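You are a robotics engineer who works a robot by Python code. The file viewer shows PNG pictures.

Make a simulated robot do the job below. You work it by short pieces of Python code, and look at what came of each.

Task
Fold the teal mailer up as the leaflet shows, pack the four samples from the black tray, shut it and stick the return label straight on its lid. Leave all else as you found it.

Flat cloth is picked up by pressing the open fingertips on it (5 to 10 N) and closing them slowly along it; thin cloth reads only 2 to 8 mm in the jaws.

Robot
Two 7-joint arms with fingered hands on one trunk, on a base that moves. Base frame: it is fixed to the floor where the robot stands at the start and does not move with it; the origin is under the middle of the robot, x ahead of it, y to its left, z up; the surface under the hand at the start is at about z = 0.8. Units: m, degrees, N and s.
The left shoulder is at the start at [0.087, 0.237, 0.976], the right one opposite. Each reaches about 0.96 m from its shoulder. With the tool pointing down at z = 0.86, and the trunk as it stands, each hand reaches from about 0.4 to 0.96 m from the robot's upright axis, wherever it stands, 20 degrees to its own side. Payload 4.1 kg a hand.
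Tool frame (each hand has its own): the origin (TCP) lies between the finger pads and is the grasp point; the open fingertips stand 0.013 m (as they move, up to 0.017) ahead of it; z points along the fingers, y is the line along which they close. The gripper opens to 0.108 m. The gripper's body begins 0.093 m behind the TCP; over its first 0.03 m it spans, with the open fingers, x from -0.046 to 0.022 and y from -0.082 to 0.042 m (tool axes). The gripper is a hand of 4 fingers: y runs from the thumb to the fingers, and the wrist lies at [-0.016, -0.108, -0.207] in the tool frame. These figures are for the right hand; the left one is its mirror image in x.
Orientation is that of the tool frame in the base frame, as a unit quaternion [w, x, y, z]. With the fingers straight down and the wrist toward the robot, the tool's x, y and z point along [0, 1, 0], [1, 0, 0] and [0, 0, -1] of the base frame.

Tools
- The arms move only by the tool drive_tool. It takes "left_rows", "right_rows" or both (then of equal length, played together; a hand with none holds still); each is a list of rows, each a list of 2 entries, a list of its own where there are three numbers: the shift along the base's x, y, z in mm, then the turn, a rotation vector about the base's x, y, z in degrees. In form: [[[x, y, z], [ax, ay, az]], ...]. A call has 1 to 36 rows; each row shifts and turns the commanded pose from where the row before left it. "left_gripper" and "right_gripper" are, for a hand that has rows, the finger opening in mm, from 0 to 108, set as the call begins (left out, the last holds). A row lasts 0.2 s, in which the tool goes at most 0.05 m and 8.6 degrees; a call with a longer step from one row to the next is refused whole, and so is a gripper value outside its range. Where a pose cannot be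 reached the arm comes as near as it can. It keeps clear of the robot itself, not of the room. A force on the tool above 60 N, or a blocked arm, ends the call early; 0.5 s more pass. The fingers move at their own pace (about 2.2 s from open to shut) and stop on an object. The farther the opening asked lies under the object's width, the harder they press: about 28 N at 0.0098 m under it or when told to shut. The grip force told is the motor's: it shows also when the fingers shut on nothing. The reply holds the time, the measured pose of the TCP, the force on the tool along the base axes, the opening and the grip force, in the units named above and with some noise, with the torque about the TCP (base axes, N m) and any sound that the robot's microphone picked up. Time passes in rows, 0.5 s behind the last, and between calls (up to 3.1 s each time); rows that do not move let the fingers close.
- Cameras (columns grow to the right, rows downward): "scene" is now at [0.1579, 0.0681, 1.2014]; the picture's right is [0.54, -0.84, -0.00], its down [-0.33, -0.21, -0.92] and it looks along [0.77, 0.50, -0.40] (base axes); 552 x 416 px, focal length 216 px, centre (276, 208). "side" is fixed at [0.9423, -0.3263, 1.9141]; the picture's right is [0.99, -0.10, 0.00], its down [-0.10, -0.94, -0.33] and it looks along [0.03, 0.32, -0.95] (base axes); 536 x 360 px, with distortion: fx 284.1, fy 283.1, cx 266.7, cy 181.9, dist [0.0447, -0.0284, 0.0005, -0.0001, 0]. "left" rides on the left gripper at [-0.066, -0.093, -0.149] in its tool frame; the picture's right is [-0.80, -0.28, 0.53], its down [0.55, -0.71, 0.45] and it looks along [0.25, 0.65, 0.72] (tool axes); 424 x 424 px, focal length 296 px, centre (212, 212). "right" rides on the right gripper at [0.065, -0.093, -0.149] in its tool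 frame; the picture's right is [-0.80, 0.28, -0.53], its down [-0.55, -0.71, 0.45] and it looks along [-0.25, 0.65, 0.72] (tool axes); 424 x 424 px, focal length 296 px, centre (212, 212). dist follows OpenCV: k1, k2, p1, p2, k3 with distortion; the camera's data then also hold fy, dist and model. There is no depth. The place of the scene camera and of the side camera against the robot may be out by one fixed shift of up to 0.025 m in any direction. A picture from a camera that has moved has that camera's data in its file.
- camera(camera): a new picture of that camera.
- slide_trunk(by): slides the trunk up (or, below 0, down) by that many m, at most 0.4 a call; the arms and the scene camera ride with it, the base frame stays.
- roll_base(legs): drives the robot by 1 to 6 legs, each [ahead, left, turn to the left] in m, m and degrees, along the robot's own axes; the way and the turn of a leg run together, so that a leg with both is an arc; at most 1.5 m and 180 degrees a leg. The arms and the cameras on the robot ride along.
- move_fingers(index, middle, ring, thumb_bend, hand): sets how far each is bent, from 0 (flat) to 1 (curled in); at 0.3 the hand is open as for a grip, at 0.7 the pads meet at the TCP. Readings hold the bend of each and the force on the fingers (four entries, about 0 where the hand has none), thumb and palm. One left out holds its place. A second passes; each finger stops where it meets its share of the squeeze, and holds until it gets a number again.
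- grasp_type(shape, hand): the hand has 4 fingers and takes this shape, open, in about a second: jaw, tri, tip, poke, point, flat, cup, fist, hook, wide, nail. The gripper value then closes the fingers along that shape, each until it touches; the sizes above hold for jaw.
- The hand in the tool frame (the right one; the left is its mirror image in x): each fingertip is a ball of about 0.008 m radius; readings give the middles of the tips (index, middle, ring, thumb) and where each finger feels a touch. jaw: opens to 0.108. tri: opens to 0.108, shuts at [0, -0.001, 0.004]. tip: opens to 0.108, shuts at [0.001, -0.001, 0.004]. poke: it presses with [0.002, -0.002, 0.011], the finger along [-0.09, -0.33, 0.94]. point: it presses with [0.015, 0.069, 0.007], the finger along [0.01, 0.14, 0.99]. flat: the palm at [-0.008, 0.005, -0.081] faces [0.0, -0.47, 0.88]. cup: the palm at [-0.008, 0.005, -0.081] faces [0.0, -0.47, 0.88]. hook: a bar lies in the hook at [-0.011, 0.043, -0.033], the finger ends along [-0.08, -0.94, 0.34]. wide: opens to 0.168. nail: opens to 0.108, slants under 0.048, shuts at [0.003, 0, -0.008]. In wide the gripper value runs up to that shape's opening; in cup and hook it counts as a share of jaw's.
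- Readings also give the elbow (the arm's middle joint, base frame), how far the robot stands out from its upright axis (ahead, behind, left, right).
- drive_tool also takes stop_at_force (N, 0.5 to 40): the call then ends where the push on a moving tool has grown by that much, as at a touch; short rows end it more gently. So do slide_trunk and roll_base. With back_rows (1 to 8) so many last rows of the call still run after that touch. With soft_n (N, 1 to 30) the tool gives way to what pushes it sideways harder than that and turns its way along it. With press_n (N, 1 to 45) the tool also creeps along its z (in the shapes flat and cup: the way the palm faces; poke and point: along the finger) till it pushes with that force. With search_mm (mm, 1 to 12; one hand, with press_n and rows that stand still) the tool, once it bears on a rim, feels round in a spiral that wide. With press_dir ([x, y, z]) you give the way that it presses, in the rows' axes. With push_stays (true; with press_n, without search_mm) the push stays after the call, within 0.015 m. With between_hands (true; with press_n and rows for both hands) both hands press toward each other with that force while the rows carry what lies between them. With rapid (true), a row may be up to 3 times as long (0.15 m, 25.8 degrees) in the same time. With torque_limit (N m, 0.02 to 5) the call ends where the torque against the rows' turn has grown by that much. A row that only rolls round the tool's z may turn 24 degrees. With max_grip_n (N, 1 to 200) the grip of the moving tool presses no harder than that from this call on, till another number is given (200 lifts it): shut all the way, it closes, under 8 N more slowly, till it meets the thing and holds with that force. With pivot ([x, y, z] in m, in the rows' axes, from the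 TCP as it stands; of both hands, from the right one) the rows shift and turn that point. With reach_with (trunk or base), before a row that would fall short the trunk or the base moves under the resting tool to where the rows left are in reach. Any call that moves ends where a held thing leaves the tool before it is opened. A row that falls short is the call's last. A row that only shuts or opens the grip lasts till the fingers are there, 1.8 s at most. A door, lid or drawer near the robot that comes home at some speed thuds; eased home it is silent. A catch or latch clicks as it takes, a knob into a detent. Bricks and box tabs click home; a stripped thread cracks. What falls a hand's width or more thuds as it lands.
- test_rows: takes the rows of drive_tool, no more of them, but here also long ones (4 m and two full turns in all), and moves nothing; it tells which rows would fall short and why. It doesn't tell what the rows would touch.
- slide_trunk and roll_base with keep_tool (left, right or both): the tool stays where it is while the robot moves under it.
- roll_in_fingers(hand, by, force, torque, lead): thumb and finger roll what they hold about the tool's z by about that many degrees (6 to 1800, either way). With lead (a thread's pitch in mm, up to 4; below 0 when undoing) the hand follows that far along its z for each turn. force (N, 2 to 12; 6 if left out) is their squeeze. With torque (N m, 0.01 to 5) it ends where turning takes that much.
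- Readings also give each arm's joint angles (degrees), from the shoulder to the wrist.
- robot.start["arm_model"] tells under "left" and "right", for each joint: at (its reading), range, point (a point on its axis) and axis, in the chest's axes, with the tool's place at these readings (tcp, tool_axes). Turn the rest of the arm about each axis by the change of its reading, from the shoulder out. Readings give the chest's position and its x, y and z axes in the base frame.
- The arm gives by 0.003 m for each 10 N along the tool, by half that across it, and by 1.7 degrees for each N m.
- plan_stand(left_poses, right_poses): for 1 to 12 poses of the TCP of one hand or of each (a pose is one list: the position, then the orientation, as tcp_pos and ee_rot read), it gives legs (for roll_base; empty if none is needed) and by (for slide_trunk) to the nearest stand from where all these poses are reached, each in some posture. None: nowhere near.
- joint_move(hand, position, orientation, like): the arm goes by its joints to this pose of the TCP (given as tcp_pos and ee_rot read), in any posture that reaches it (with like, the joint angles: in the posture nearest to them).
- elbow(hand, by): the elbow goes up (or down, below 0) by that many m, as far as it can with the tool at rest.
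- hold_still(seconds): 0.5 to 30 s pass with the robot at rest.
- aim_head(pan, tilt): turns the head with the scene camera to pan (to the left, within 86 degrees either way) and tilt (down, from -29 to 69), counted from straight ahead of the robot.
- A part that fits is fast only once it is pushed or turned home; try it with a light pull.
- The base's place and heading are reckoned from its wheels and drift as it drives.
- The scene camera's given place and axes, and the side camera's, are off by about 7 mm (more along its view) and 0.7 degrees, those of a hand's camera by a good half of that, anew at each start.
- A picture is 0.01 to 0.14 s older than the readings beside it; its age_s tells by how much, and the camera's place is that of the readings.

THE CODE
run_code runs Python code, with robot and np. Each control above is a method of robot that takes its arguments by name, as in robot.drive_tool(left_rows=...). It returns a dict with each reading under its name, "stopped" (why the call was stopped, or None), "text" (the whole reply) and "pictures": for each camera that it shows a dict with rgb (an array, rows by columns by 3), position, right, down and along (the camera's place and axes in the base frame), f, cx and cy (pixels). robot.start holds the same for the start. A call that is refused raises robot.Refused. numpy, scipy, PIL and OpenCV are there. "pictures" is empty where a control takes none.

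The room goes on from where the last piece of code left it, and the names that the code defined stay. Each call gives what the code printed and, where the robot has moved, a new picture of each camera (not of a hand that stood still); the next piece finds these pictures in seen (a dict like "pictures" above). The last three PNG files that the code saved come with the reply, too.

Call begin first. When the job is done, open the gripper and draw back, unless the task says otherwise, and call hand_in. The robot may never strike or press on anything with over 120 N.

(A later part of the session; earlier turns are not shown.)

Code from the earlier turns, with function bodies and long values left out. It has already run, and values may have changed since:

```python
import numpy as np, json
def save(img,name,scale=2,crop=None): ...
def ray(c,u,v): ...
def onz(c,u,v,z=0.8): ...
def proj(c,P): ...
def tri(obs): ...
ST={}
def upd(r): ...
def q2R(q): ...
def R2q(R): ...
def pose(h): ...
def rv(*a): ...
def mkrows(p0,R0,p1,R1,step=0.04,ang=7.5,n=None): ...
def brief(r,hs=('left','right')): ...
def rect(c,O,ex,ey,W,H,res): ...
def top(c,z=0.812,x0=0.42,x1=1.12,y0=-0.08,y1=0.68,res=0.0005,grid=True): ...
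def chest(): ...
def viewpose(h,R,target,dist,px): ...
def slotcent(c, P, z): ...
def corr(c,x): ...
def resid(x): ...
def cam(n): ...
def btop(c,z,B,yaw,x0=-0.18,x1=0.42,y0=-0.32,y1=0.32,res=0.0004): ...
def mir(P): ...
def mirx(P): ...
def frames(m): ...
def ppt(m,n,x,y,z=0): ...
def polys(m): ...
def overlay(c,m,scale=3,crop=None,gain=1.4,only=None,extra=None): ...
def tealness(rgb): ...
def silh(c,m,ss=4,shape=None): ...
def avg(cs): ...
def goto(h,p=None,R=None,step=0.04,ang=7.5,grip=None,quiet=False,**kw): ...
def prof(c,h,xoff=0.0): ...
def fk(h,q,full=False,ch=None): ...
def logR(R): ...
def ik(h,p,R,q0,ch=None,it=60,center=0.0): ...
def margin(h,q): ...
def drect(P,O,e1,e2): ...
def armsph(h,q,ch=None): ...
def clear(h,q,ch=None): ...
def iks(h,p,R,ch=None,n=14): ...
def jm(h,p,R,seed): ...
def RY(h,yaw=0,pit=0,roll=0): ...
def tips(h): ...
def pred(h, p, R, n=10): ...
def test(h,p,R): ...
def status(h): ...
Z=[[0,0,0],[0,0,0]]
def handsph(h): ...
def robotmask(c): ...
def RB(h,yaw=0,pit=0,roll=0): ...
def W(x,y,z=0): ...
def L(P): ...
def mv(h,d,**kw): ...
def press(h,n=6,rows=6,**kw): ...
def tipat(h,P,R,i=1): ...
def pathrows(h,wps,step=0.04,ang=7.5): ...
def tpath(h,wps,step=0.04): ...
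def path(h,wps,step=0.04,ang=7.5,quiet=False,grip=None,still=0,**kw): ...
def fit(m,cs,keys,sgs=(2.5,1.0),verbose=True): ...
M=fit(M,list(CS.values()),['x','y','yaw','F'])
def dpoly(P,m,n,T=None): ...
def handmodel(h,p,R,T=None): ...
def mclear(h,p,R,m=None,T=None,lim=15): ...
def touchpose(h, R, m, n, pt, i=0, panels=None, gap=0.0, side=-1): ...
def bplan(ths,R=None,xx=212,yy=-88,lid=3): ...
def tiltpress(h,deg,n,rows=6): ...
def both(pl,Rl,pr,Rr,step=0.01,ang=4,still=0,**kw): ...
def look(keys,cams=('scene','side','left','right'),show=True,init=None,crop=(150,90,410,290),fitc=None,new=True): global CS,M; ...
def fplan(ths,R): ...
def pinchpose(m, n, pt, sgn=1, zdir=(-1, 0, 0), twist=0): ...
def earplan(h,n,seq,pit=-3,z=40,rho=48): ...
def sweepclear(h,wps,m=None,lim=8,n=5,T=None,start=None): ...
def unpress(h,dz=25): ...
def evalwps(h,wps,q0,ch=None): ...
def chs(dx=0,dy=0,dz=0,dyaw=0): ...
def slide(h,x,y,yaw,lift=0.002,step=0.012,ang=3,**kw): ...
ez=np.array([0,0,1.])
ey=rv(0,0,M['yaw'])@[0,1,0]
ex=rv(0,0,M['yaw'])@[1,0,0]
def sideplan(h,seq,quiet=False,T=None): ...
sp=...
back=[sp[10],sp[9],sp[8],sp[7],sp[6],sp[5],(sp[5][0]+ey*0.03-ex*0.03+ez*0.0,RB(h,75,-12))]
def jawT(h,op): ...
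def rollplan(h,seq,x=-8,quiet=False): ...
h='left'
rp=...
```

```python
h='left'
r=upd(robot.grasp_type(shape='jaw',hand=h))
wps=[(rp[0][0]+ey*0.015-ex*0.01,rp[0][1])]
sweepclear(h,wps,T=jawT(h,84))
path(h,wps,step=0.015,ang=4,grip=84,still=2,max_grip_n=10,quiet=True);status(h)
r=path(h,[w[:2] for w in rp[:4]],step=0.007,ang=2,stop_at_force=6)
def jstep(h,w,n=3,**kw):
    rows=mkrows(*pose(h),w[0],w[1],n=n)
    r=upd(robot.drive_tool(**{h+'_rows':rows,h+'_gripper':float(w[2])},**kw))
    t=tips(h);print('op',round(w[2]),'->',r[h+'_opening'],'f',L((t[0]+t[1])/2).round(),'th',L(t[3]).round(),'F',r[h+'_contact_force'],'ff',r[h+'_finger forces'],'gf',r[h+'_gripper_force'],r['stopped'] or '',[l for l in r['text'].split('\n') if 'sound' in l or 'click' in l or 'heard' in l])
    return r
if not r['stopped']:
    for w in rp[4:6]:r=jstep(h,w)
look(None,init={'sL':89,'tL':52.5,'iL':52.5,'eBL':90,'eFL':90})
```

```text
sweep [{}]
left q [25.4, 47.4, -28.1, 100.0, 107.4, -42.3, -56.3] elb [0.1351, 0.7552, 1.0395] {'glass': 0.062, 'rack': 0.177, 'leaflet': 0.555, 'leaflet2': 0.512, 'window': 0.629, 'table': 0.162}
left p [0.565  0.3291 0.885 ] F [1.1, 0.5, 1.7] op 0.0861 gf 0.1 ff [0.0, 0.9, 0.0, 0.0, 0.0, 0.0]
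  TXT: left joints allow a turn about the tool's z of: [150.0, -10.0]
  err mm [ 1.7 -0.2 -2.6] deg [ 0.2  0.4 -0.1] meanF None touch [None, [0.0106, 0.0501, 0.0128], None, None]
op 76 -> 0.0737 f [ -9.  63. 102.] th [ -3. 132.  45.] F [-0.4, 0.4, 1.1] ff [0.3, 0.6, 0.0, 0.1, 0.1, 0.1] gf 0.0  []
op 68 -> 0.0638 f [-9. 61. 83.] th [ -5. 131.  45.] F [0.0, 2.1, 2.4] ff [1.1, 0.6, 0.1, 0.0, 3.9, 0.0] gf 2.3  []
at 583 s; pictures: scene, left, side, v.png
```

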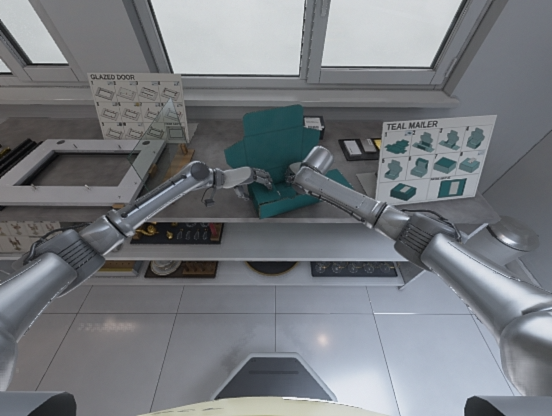

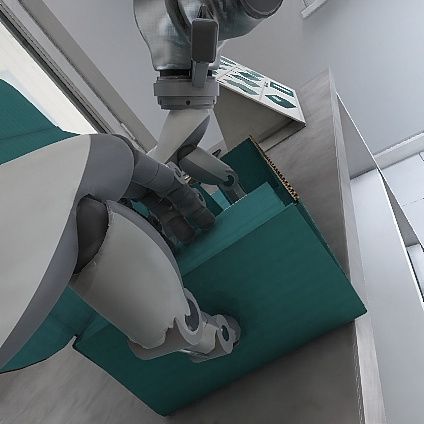

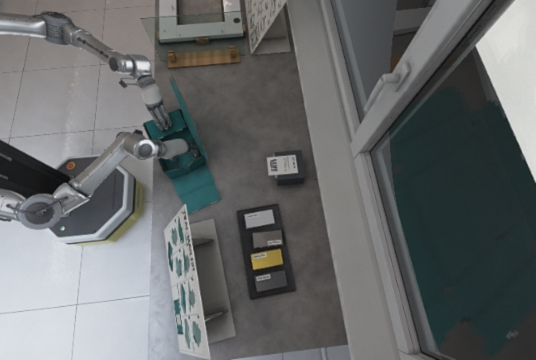

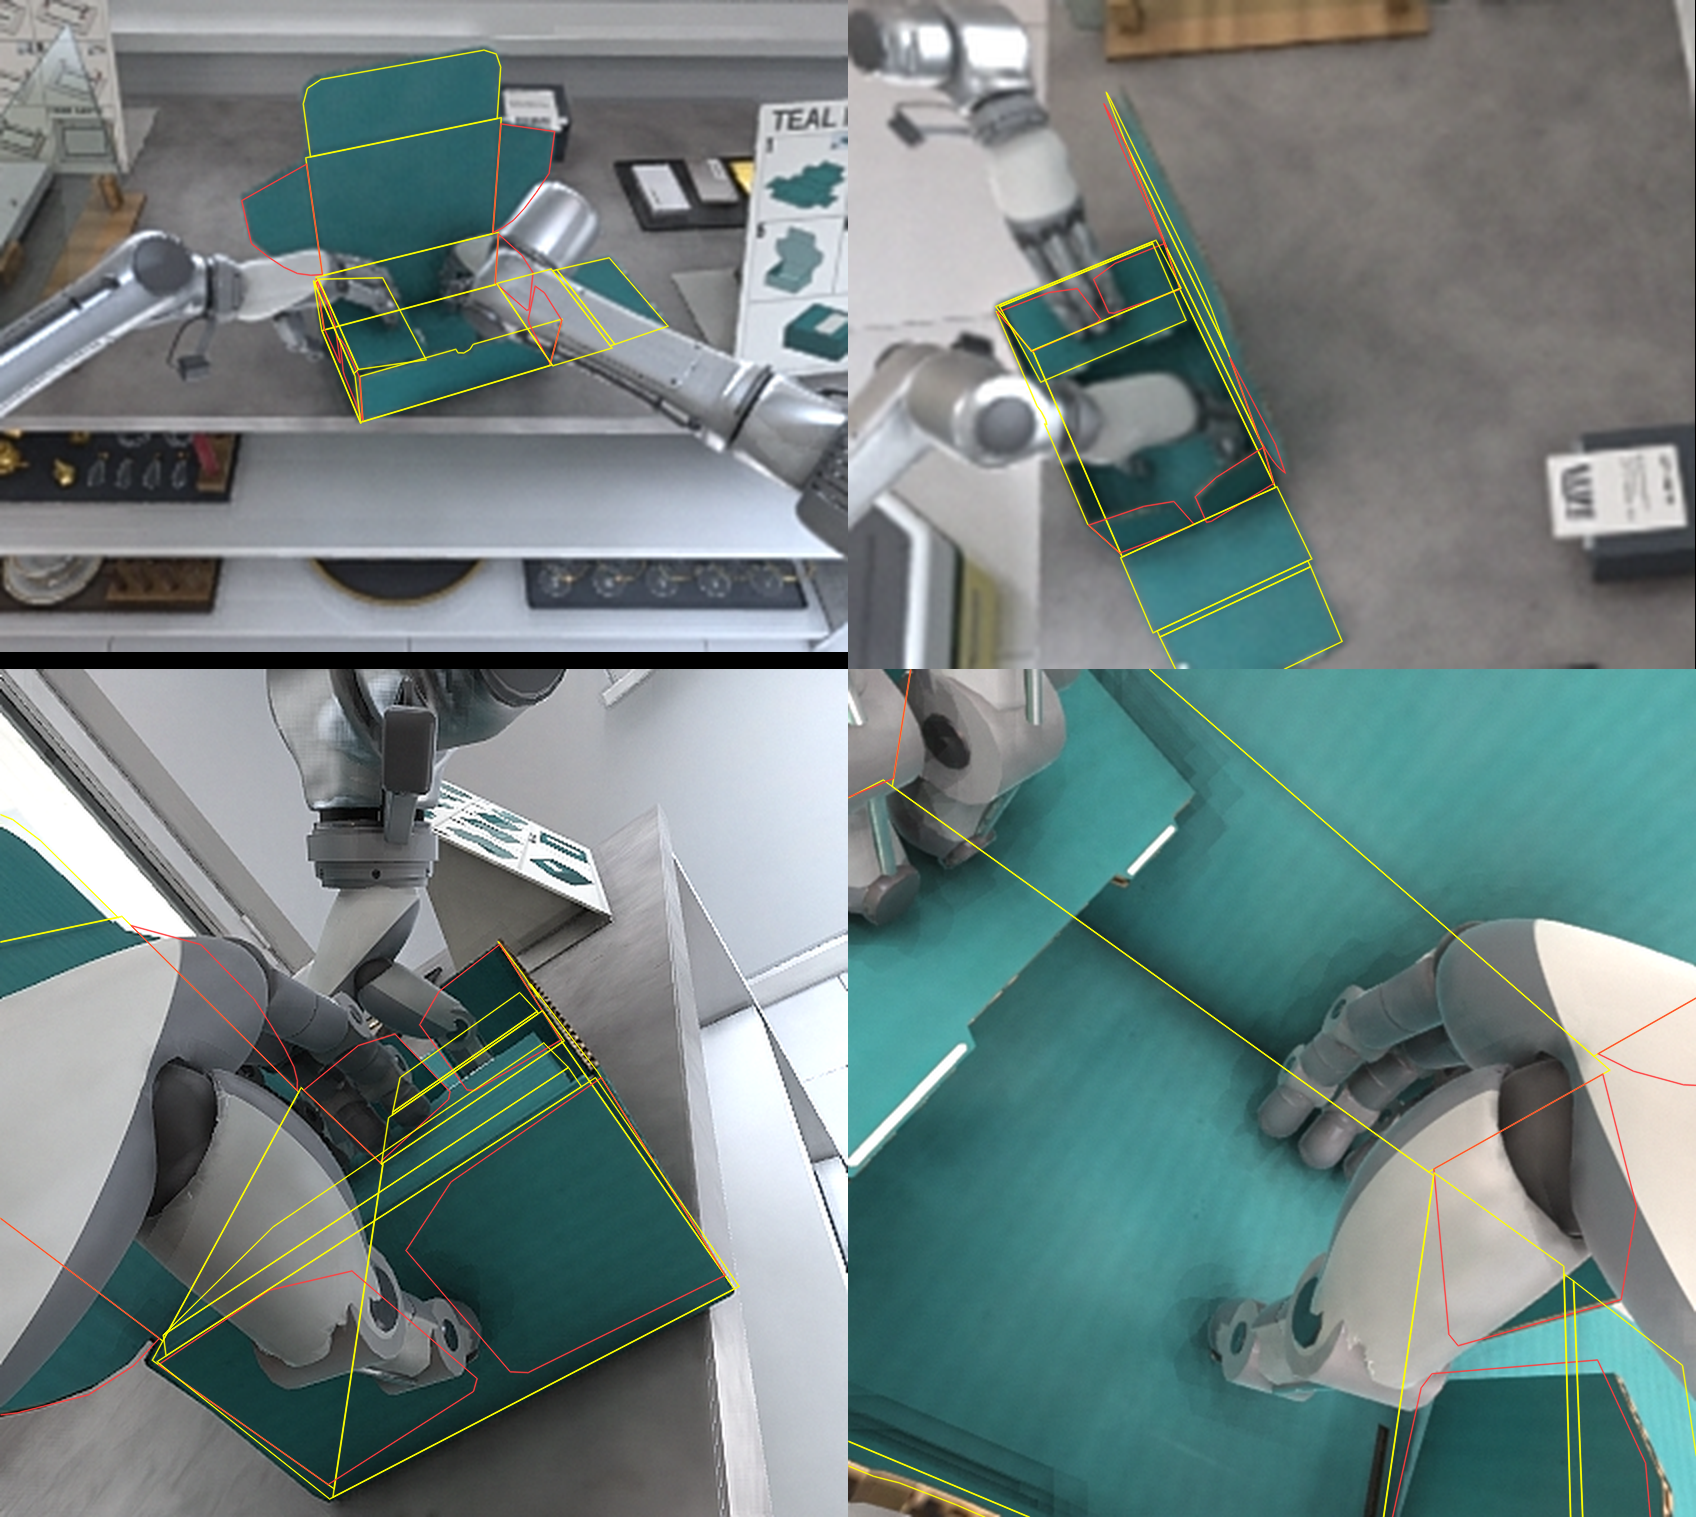

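```python
h='left'
for w in rp[6:10]:
    r=jstep(h,w)
    if r['stopped'] or np.linalg.norm(r[h+'_contact_force'])>10:break
look(None,init={'sL':90,'tL':82,'iL':83})
```

```text
op 59 -> 0.0582 f [-6. 61. 69.] th [ -4. 129.  44.] F [-2.1, 2.8, 2.8] ff [1.0, 0.5, 0.0, 0.0, 3.1, 0.0] gf 2.3  []
op 47 -> 0.051 f [-8. 67. 56.] th [ -5. 129.  40.] F [0.8, 0.5, 2.4] ff [1.4, 0.8, 0.4, 0.0, 3.5, 0.0] gf 5.1  []
op 35 -> 0.0453 f [-9. 74. 47.] th [ -7. 130.  41.] F [1.7, -0.4, 1.4] ff [1.3, 1.2, 0.1, 0.1, 1.0, 0.0] gf 4.9  []
op 23 -> 0.037 f [-10.  85.  40.] th [ -9. 132.  39.] F [0.4, -2.5, -0.1] ff [1.3, 1.0, 0.1, 0.0, 0.4, 0.1] gf 6.5  []
at 587 s; pictures: scene, left, side, v.png
```

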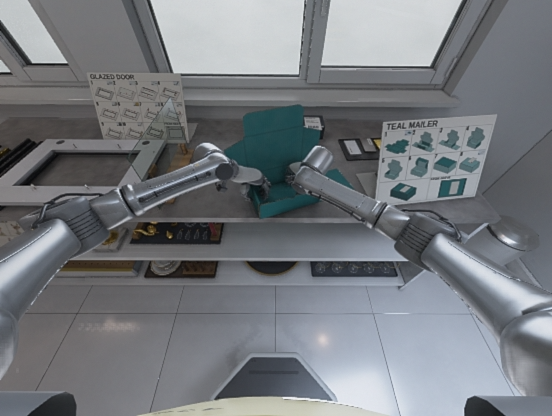

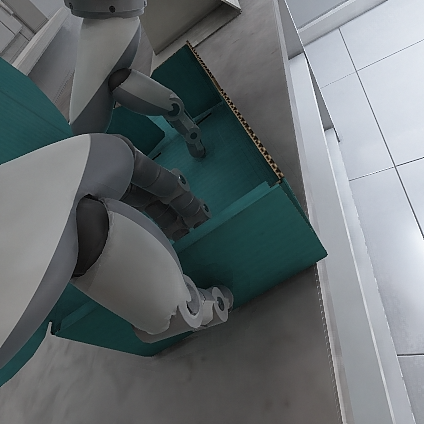

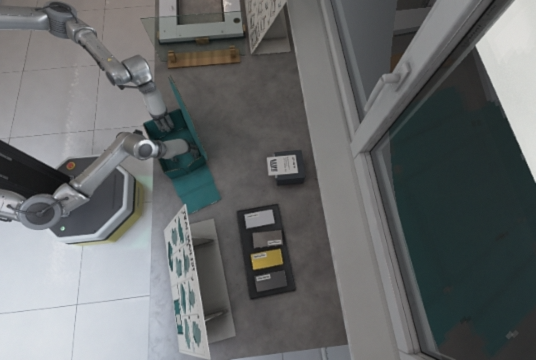

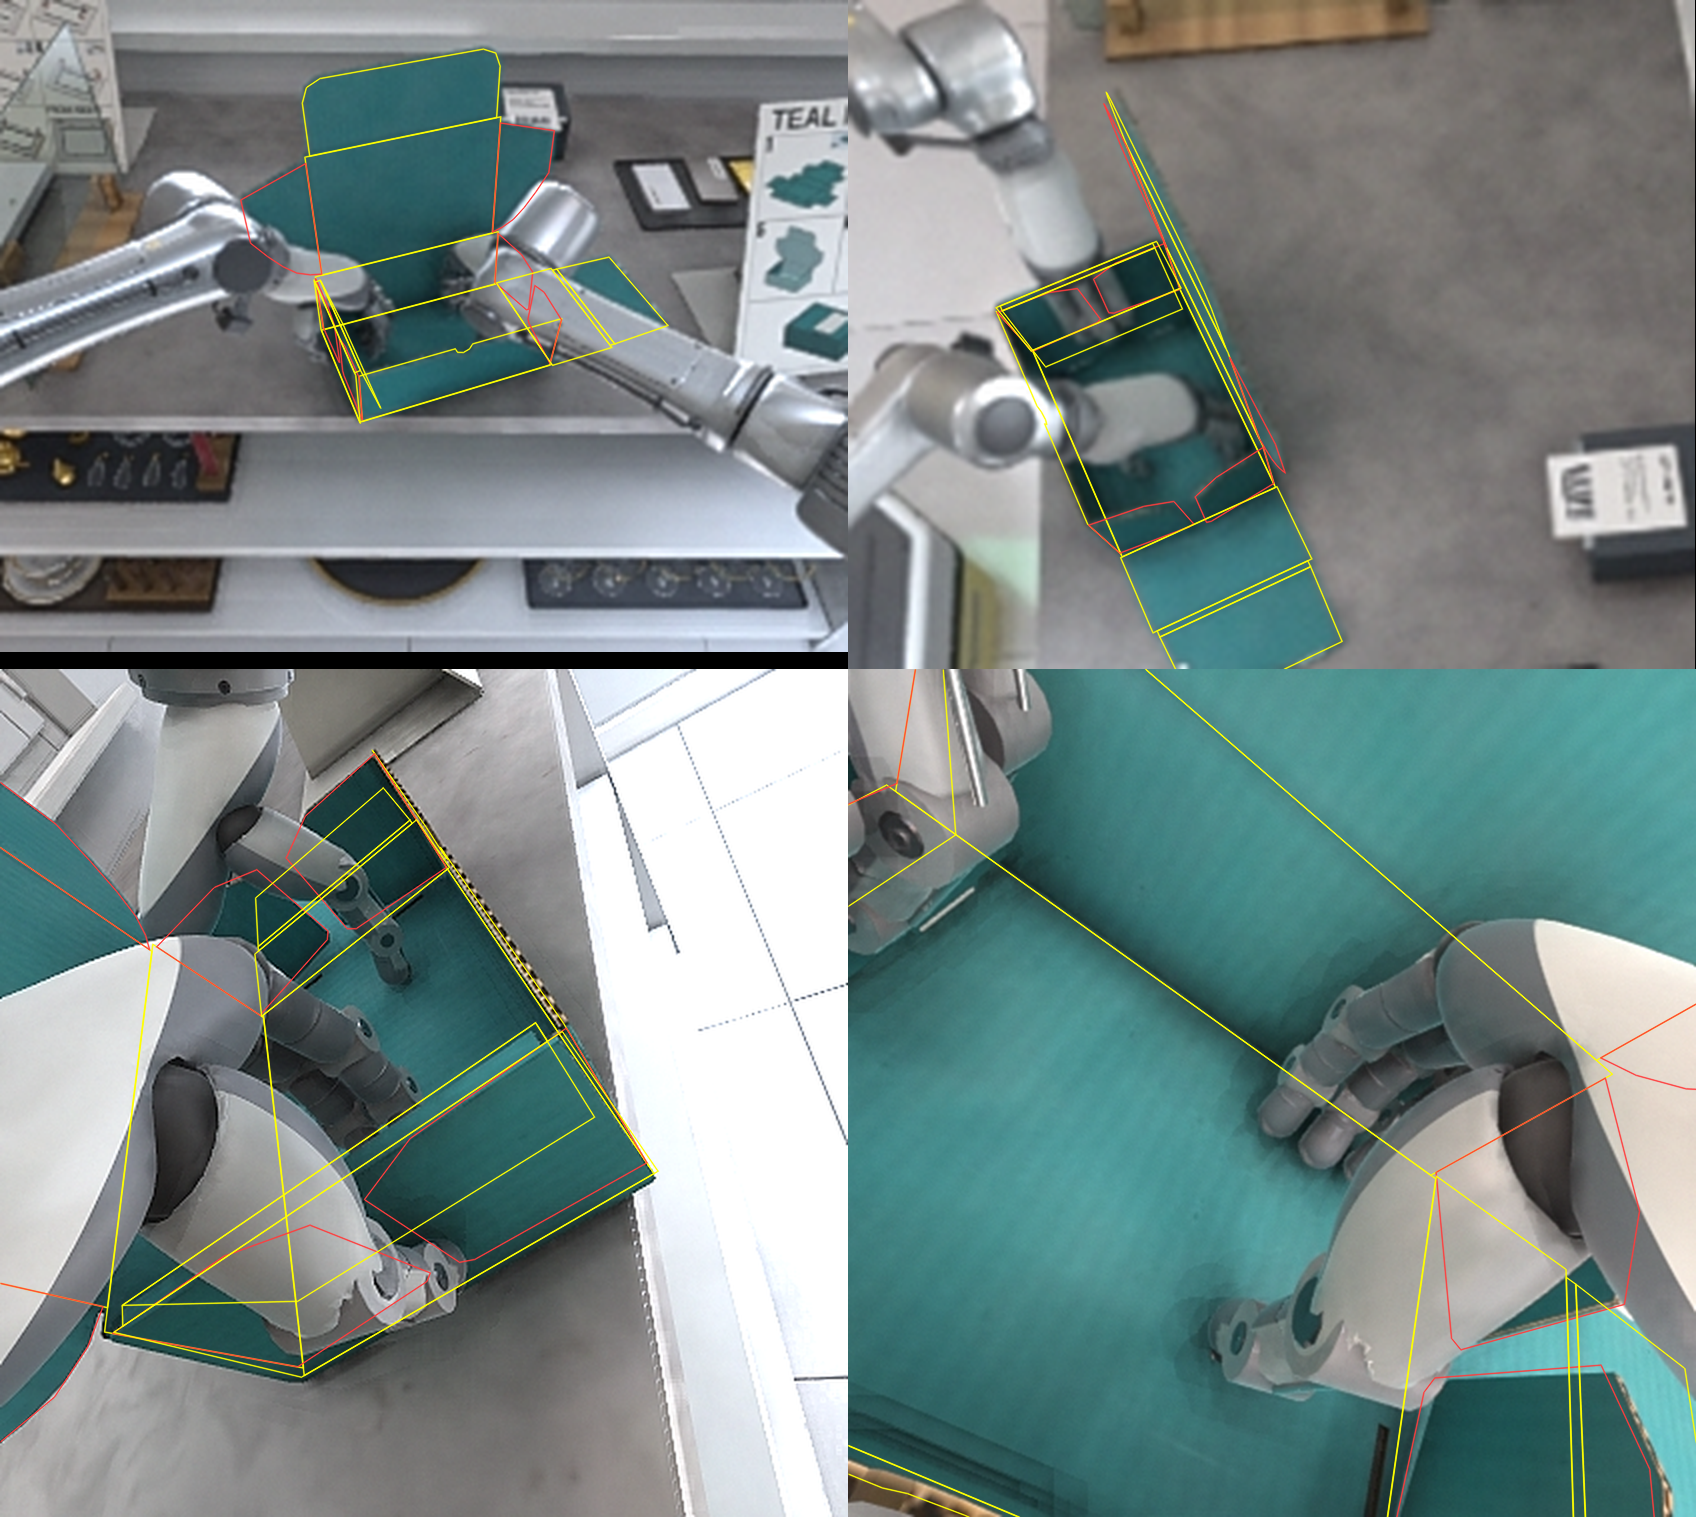

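```python
h='left'
r=upd(robot.hold_still(seconds=0.5));t=tips(h);print(r['left_opening'],L((t[0]+t[1])/2).round(),L(t[3]).round(),r['left_finger forces'],r['left_contact_force'])
r=jstep(h,rp[10],n=4,max_grip_n=14)
r=upd(robot.drive_tool(left_rows=[Z]*5,left_gripper=0,max_grip_n=22));print(r['text'])
t=tips(h);print(L((t[0]+t[1])/2).round(),L(t[3]).round())
look(None,init={'sL':90,'tL':90,'iL':90})
```

```text
0.031 [-8. 90. 38.] [ -9. 130.  38.] [1.7, 0.7, 0.0, 0.1, 3.5, 0.0] [-0.5, 0.7, 0.5]
op 10 -> 0.025 f [-7. 97. 38.] th [ -9. 131.  39.] F [2.6, -0.1, 2.7] ff [6.4, 3.9, 0.4, 0.1, 8.9, 0.0] gf 13.8  []
time: 590.4
left_tcp_pos: [0.5611, 0.3357, 0.8413]
left_ee_rot: [0.01, 0.983, 0.184, 0.002]
left_contact_force: [2.3, 0.1, 3.1]
left_mean force: [2.18, 0.13, 2.95]
left_torque: [-0.16, -0.06, 0.0]
left_opening: 0.0219
left_gripper_force: 21.9
left_shape: jaw
left_bend: [0.62, 0.61, 0.62, 0.64]
left_finger forces: [10.8, 6.2, 2.3, 0.0, 17.3, 0.1]
left_fingertips: [[-0.0087, 0.019, 0.0041], [0.0097, 0.0194, 0.0035], [0.028, 0.019, 0.0001], [-0.0007, -0.014, 0.0018]]
left_touch: [[-0.0092, 0.0143, 0.0043], [0.0104, 0.0152, 0.005], [0.0278, 0.0139, 0.0005], [0.0, -0.0081, 0.0017]]
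left_joint angles: [49.8, 36.2, -57.3, 88.1, 72.1, -51.8, -18.6]
left_elbow: [0.2658, 0.6578, 1.0865]
right_tcp_pos: [0.6415, 0.1882, 0.815]
right_ee_rot: [-0.001, 0.565, 0.825, -0.002]
right_contact_force: [0.9, 0.8, 17.9]
right_mean force: [0.75, 1.16, 17.93]
right_still pressing with: 18
right_torque: [0.15, -0.1, -0.02]
right_opening: 0.0556
right_gripper_force: 1.1
right_shape: jaw
right_bend: [0.49, 0.5, 0.49, 0.5]
right_finger forces: [7.9, 2.8, 0.1, 0.0, 7.7, 0.1]
right_fingertips: [[0.0088, 0.0366, 0.0049], [-0.0106, 0.0345, 0.0032], [-0.0265, 0.036, 0.0003], [-0.0032, -0.0341, 0.003]]
right_touch: [[0.0122, 0.0374, 0.0111], [-0.0119, 0.0342, 0.012], -, [-0.0002, -0.0391, 0.0121]]
right_joint angles: [47.0, 23.2, -54.0, 74.5, 30.4, -55.6, 36.0]
right_elbow: [0.267, -0.0666, 1.0378]
left joints allow a turn about the tool's z of: [70.0, -120.0]
trunk travel left (down, up): [-0.771, 0.169]
robot x, y, heading: [-0.1158, 0.2585, 0.2]
stands out: [0.829, 0.289, 0.479, 0.407]
chest position: [-0.1107, 0.2596, 1.2632]
chest axes: [[1.0, 0.0037, -0.0026], [-0.0037, 1.0, -0.0006], [0.0026, 0.0006, 1.0]]
head pan, tilt: [-0.1, 50.1]
[-8. 98. 38.] [ -9. 131.  39.]
at 590 s; pictures: scene, left, side, v.png
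```

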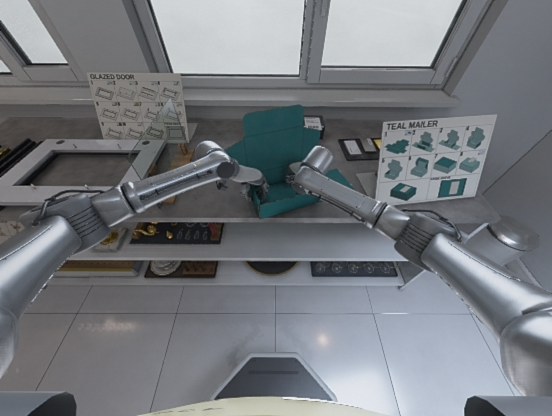

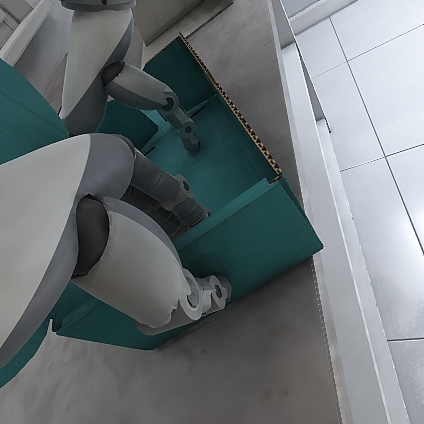

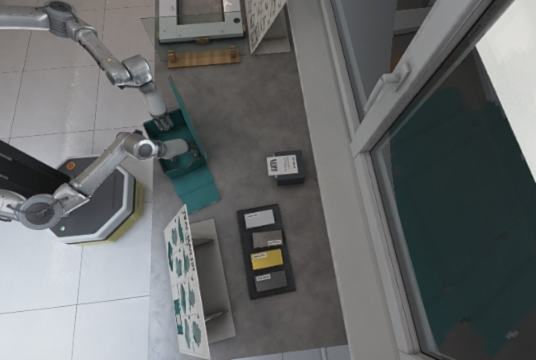

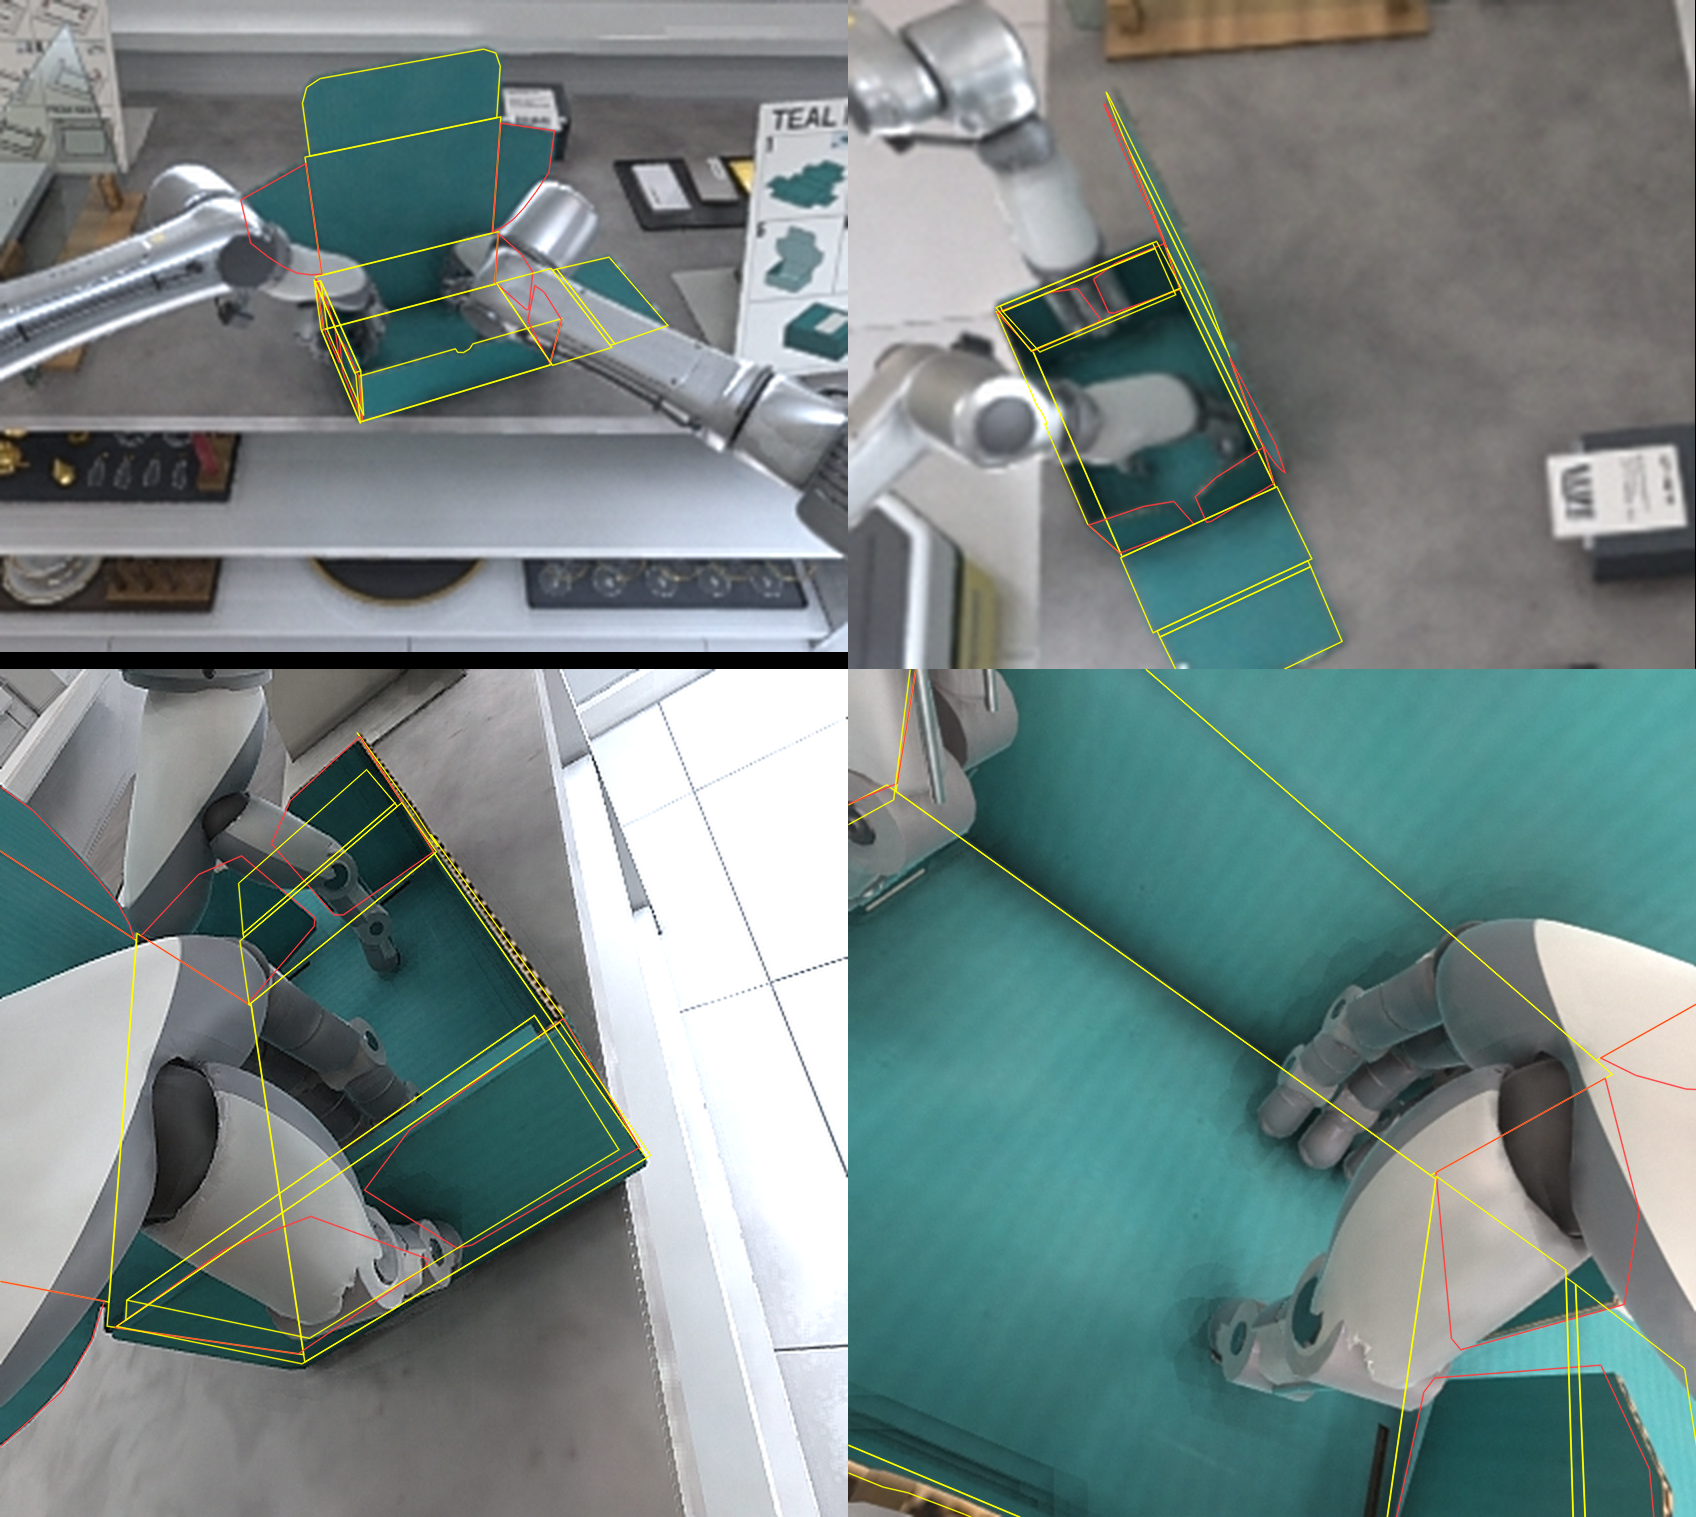

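```python
h='left'
def snd(r):return [l for l in r['text'].split('\n') if not l.startswith(('time','left_','right_','trunk travel','robot x','stands out','chest','head pan','left joints','right joints'))]
def rep(h,r):
    t=tips(h);print('op',r[h+'_opening'],'f',L((t[0]+t[1])/2).round(),'th',L(t[3]).round(),'F',r.get(h+'_mean force') or r[h+'_contact_force'],'ff',r[h+'_finger forces'],'gf',r[h+'_gripper_force'],snd(r))
r=upd(robot.drive_tool(left_rows=[Z]*3,left_gripper=29,max_grip_n=28));rep(h,r)
R=RB(h,90,0)
path(h,[(W(-8,115,25),R)],step=0.004,ang=2,stop_at_force=8,quiet=True);rep(h,ST)
r=upd(robot.drive_tool(left_rows=[Z]*5,left_gripper=0));rep(h,r)
c=cam('right');save(c,'a.png',2)
```

```text
op 0.0301 f [-8. 93. 36.] th [ -9. 133.  37.] F [1.0, -0.96, 1.88] ff [0.5, 0.3, 0.3, 0.0, 0.1, 0.0] gf 0.1 []
op 0.0289 f [-8. 90. 24.] th [ -8. 132.  26.] F [1.0, -0.96, 1.88] ff [0.9, 1.1, 1.2, 0.0, 0.9, 0.1] gf 0.1 []
op 0.0199 f [ -7. 105.  24.] th [ -8. 129.  24.] F [-2.0, 4.61, 1.74] ff [7.4, 2.1, 1.8, 0.0, 20.2, 0.0] gf 27.8 []
at 595 s; pictures: scene, left, side, a.png
```

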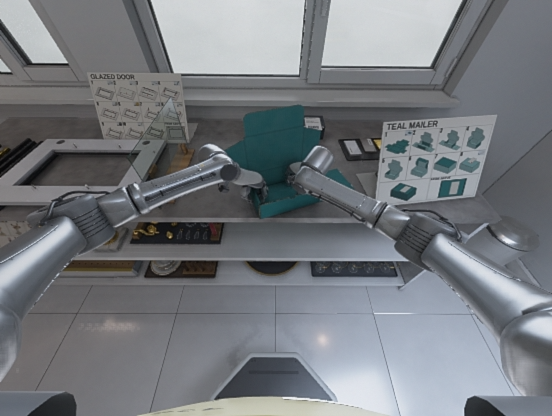

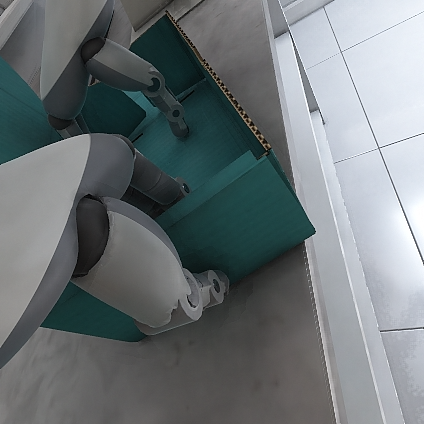

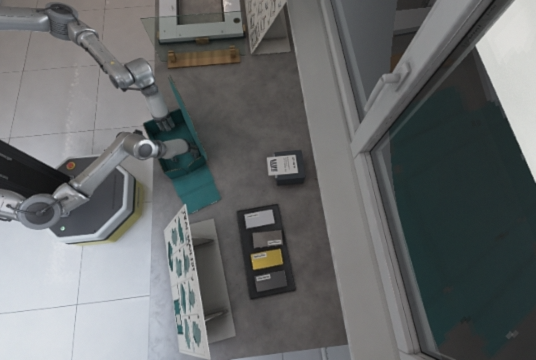

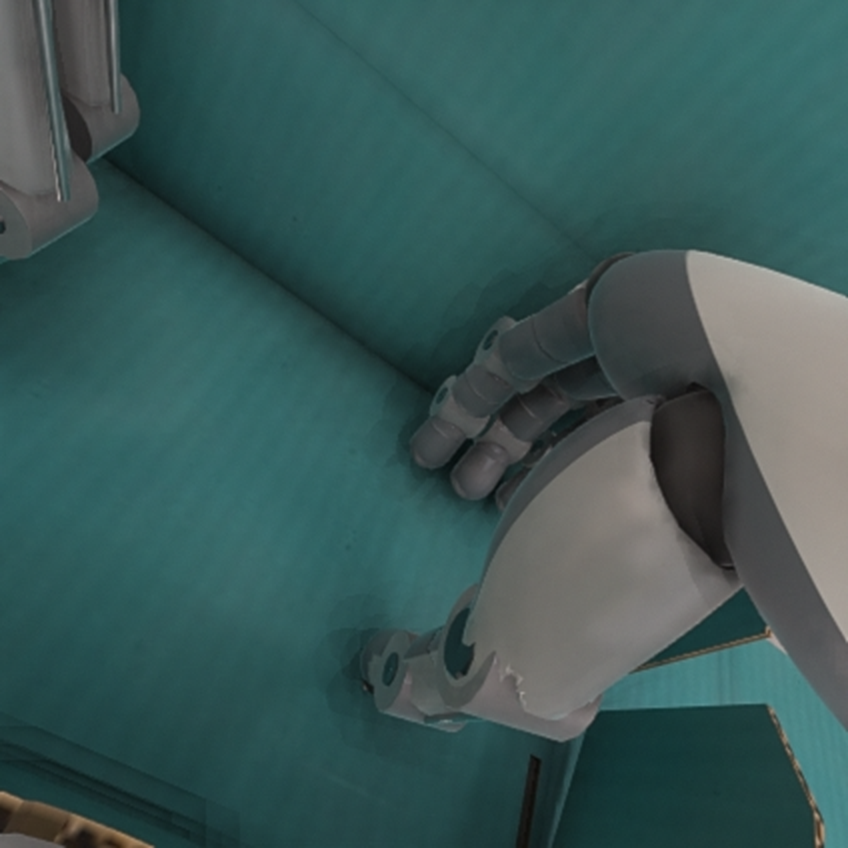

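```python
h='left'
print(ST['text'][:1200])
r=upd(robot.hold_still(seconds=0.6));rep(h,r);print(r['left_fingertips'],r['left_touch'],[k for k in r if not k.startswith(('left','right'))])
r=upd(robot.drive_tool(left_rows=[Z]*4,left_gripper=40));rep(h,r)
look(None)
```

```text
time: 594.9
left_tcp_pos: [0.5617, 0.338, 0.8254]
left_ee_rot: [-0.003, 0.983, 0.184, -0.002]
left_contact_force: [-3.0, 8.3, 1.7]
left_mean force: [-2.0, 4.61, 1.74]
left_torque: [0.03, -0.01, -0.07]
left_opening: 0.0199
left_gripper_force: 27.8
left_shape: jaw
left_bend: [0.67, 0.66, 0.66, 0.64]
left_finger forces: [7.4, 2.1, 1.8, 0.0, 20.2, 0.0]
left_fingertips: [[-0.0086, 0.014, 0.0019], [0.0092, 0.0147, 0.0016], [0.0282, 0.0152, -0.0008], [-0.0011, -0.01, 0.0013]]
left_touch: [[-0.007, 0.0093, 0.0025], [0.0087, 0.0079, 0.0027], [0.027, 0.0092, -0.0022], [-0.001, -0.0047, 0.0013]]
left_joint angles: [49.9, 34.9, -58.2, 85.5, 72.1, -52.0, -19.8]
left_elbow: [0.2672, 0.6492, 1.0794]
right_tcp_pos: [0.6415, 0.1881, 0.815]
right_ee_rot: [0.0, 0.565, 0.825, -0.003]
right_contact_force: [1.3, -1.0, 17.4]
right_mean force: [0.95, -0.07, 17.61]
right_still pressing with: 18
right_torque: [0.1, -0.06, -0.01]
right_opening: 0.0556
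right_gripper_force: 0.8
right_shape: jaw
right_bend: [0.49, 0.5, 0.49, 0.5]
right_finger forces: [8.5, 2.3, 0.0, 0.0, 7.2, 0.1]
right_fingertips: [[0.009, 0.036, 0.0038], [-0.0106, 0.0343, 0.0048], [-0.0265, 0.036, 0.0003], [-0.0032, -0.0341, 0.003]]
right_tou
op 0.0191 f [ -7. 105.  24.] th [ -8. 129.  24.] F [-3.55, 8.35, 1.89] ff [7.5, 1.9, 1.6, 0.0, 20.5, 0.0] gf 28.6 []
[[-0.0093, 0.0132, 0.002], [0.0092, 0.0147, 0.0016], [0.0269, 0.0152, -0.001], [-0.0011, -0.01, 0.0013]] [[-0.0089, 0.0081, 0.0028], [0.0094, 0.009, 0.0032], [0.0268, 0.009, -0.001], [-0.001, -0.0048, 0.0008]] ['stopped', 'text', 'time', 'trunk travel left (down, up)', 'robot x, y, heading', 'stands out', 'chest position', 'chest axes', 'head pan, tilt', 'pictures']
op 0.0413 f [-7. 89. 20.] th [ -5. 144.  22.] F [-0.55, 1.79, 0.62] ff [0.0, 0.0, 0.1, 0.1, 0.0, 0.1] gf 0.1 ['heard: click, click']
at 598 s; pictures: scene, left, side, v.png
```

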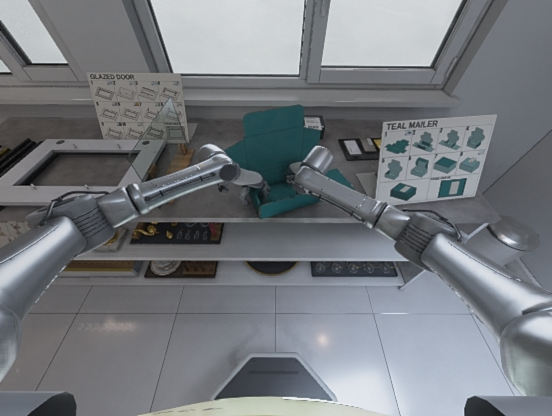

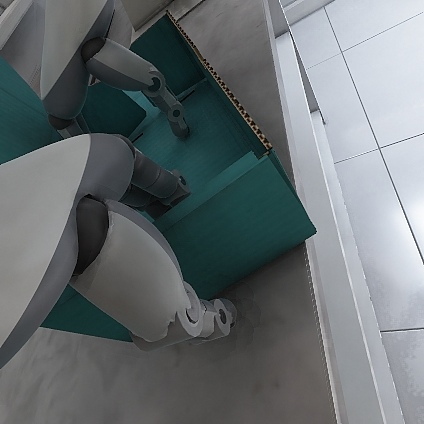

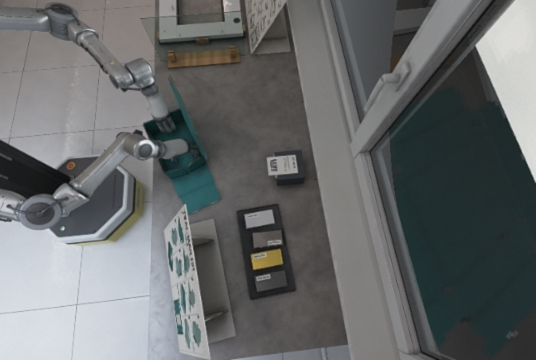

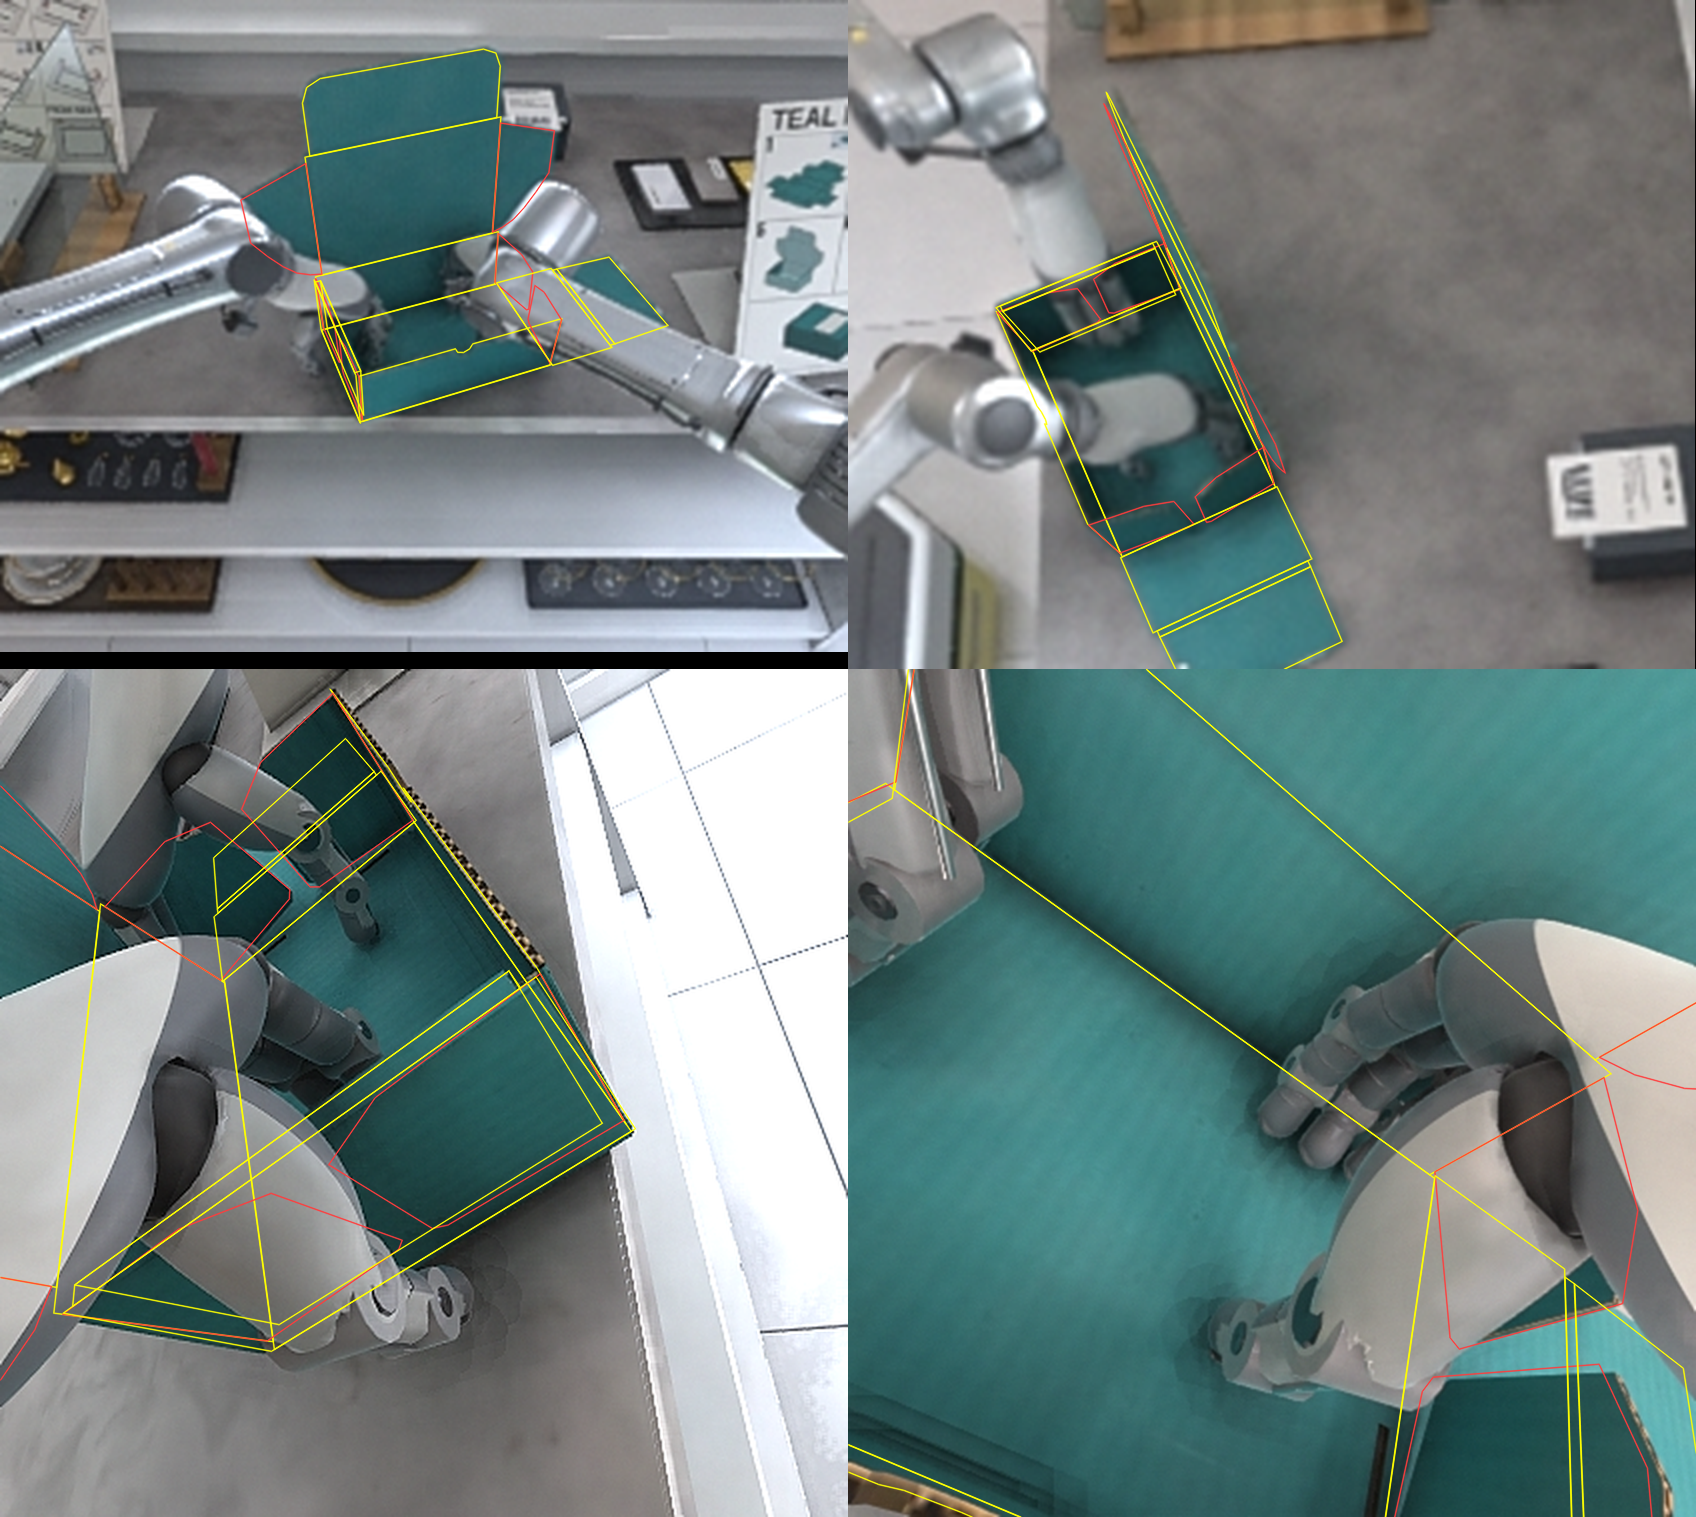

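```python
h='left'
p,R=pose(h)
wps=[(p+ez*0.10,R),(W(-60,190,170),RB(h,45,0))]
sweepclear(h,wps);tpath(h,wps)
path(h,wps,step=0.025,quiet=True);status(h)
h='right'
unpress(h,30)
R=RB(h,0,1)
wps=[(W(-5,-30,60),R),(W(-15,10,120),RB(h,10,0))]
sweepclear(h,wps);tpath(h,wps)
path(h,wps,step=0.025,quiet=True)
look(['x','y','yaw','B','lid'],fitc=('scene','side'))
save(np.clip(CS['right']['rgb']*1.6,0,255),'a.png',2.5)
```

```text
sweep [{}, {}]
left pred q [ 44.  47. -52. 123.  37. -77.  51.] err 0.0001 margin 21 {'glass': 0.145, 'table': 0.119}
    every row is in reach
left q [42.9, 45.8, -50.6, 124.0, 35.7, -78.8, 50.2] elb [0.2219, 0.722, 1.0855] {'glass': 0.222, 'rack': 0.332, 'leaflet': 0.488, 'leaflet2': 0.591, 'window': 0.634, 'table': 0.237}
sweep [{'B': ('Md', 3), 'lid': ('Md', 4)}, {}]
right pred q [ 51.  27. -52.  93.  37. -68.  34.] err 0.0 margin 47 {'table': 0.121}
    every row is in reach
{'x': 0.6139, 'y': 0.2271, 'yaw': 21.9, 'B': 84.7, 'lid': 0.8} rms 0.132
at 604 s; pictures: scene, right, left, side, v.png, a.png
```

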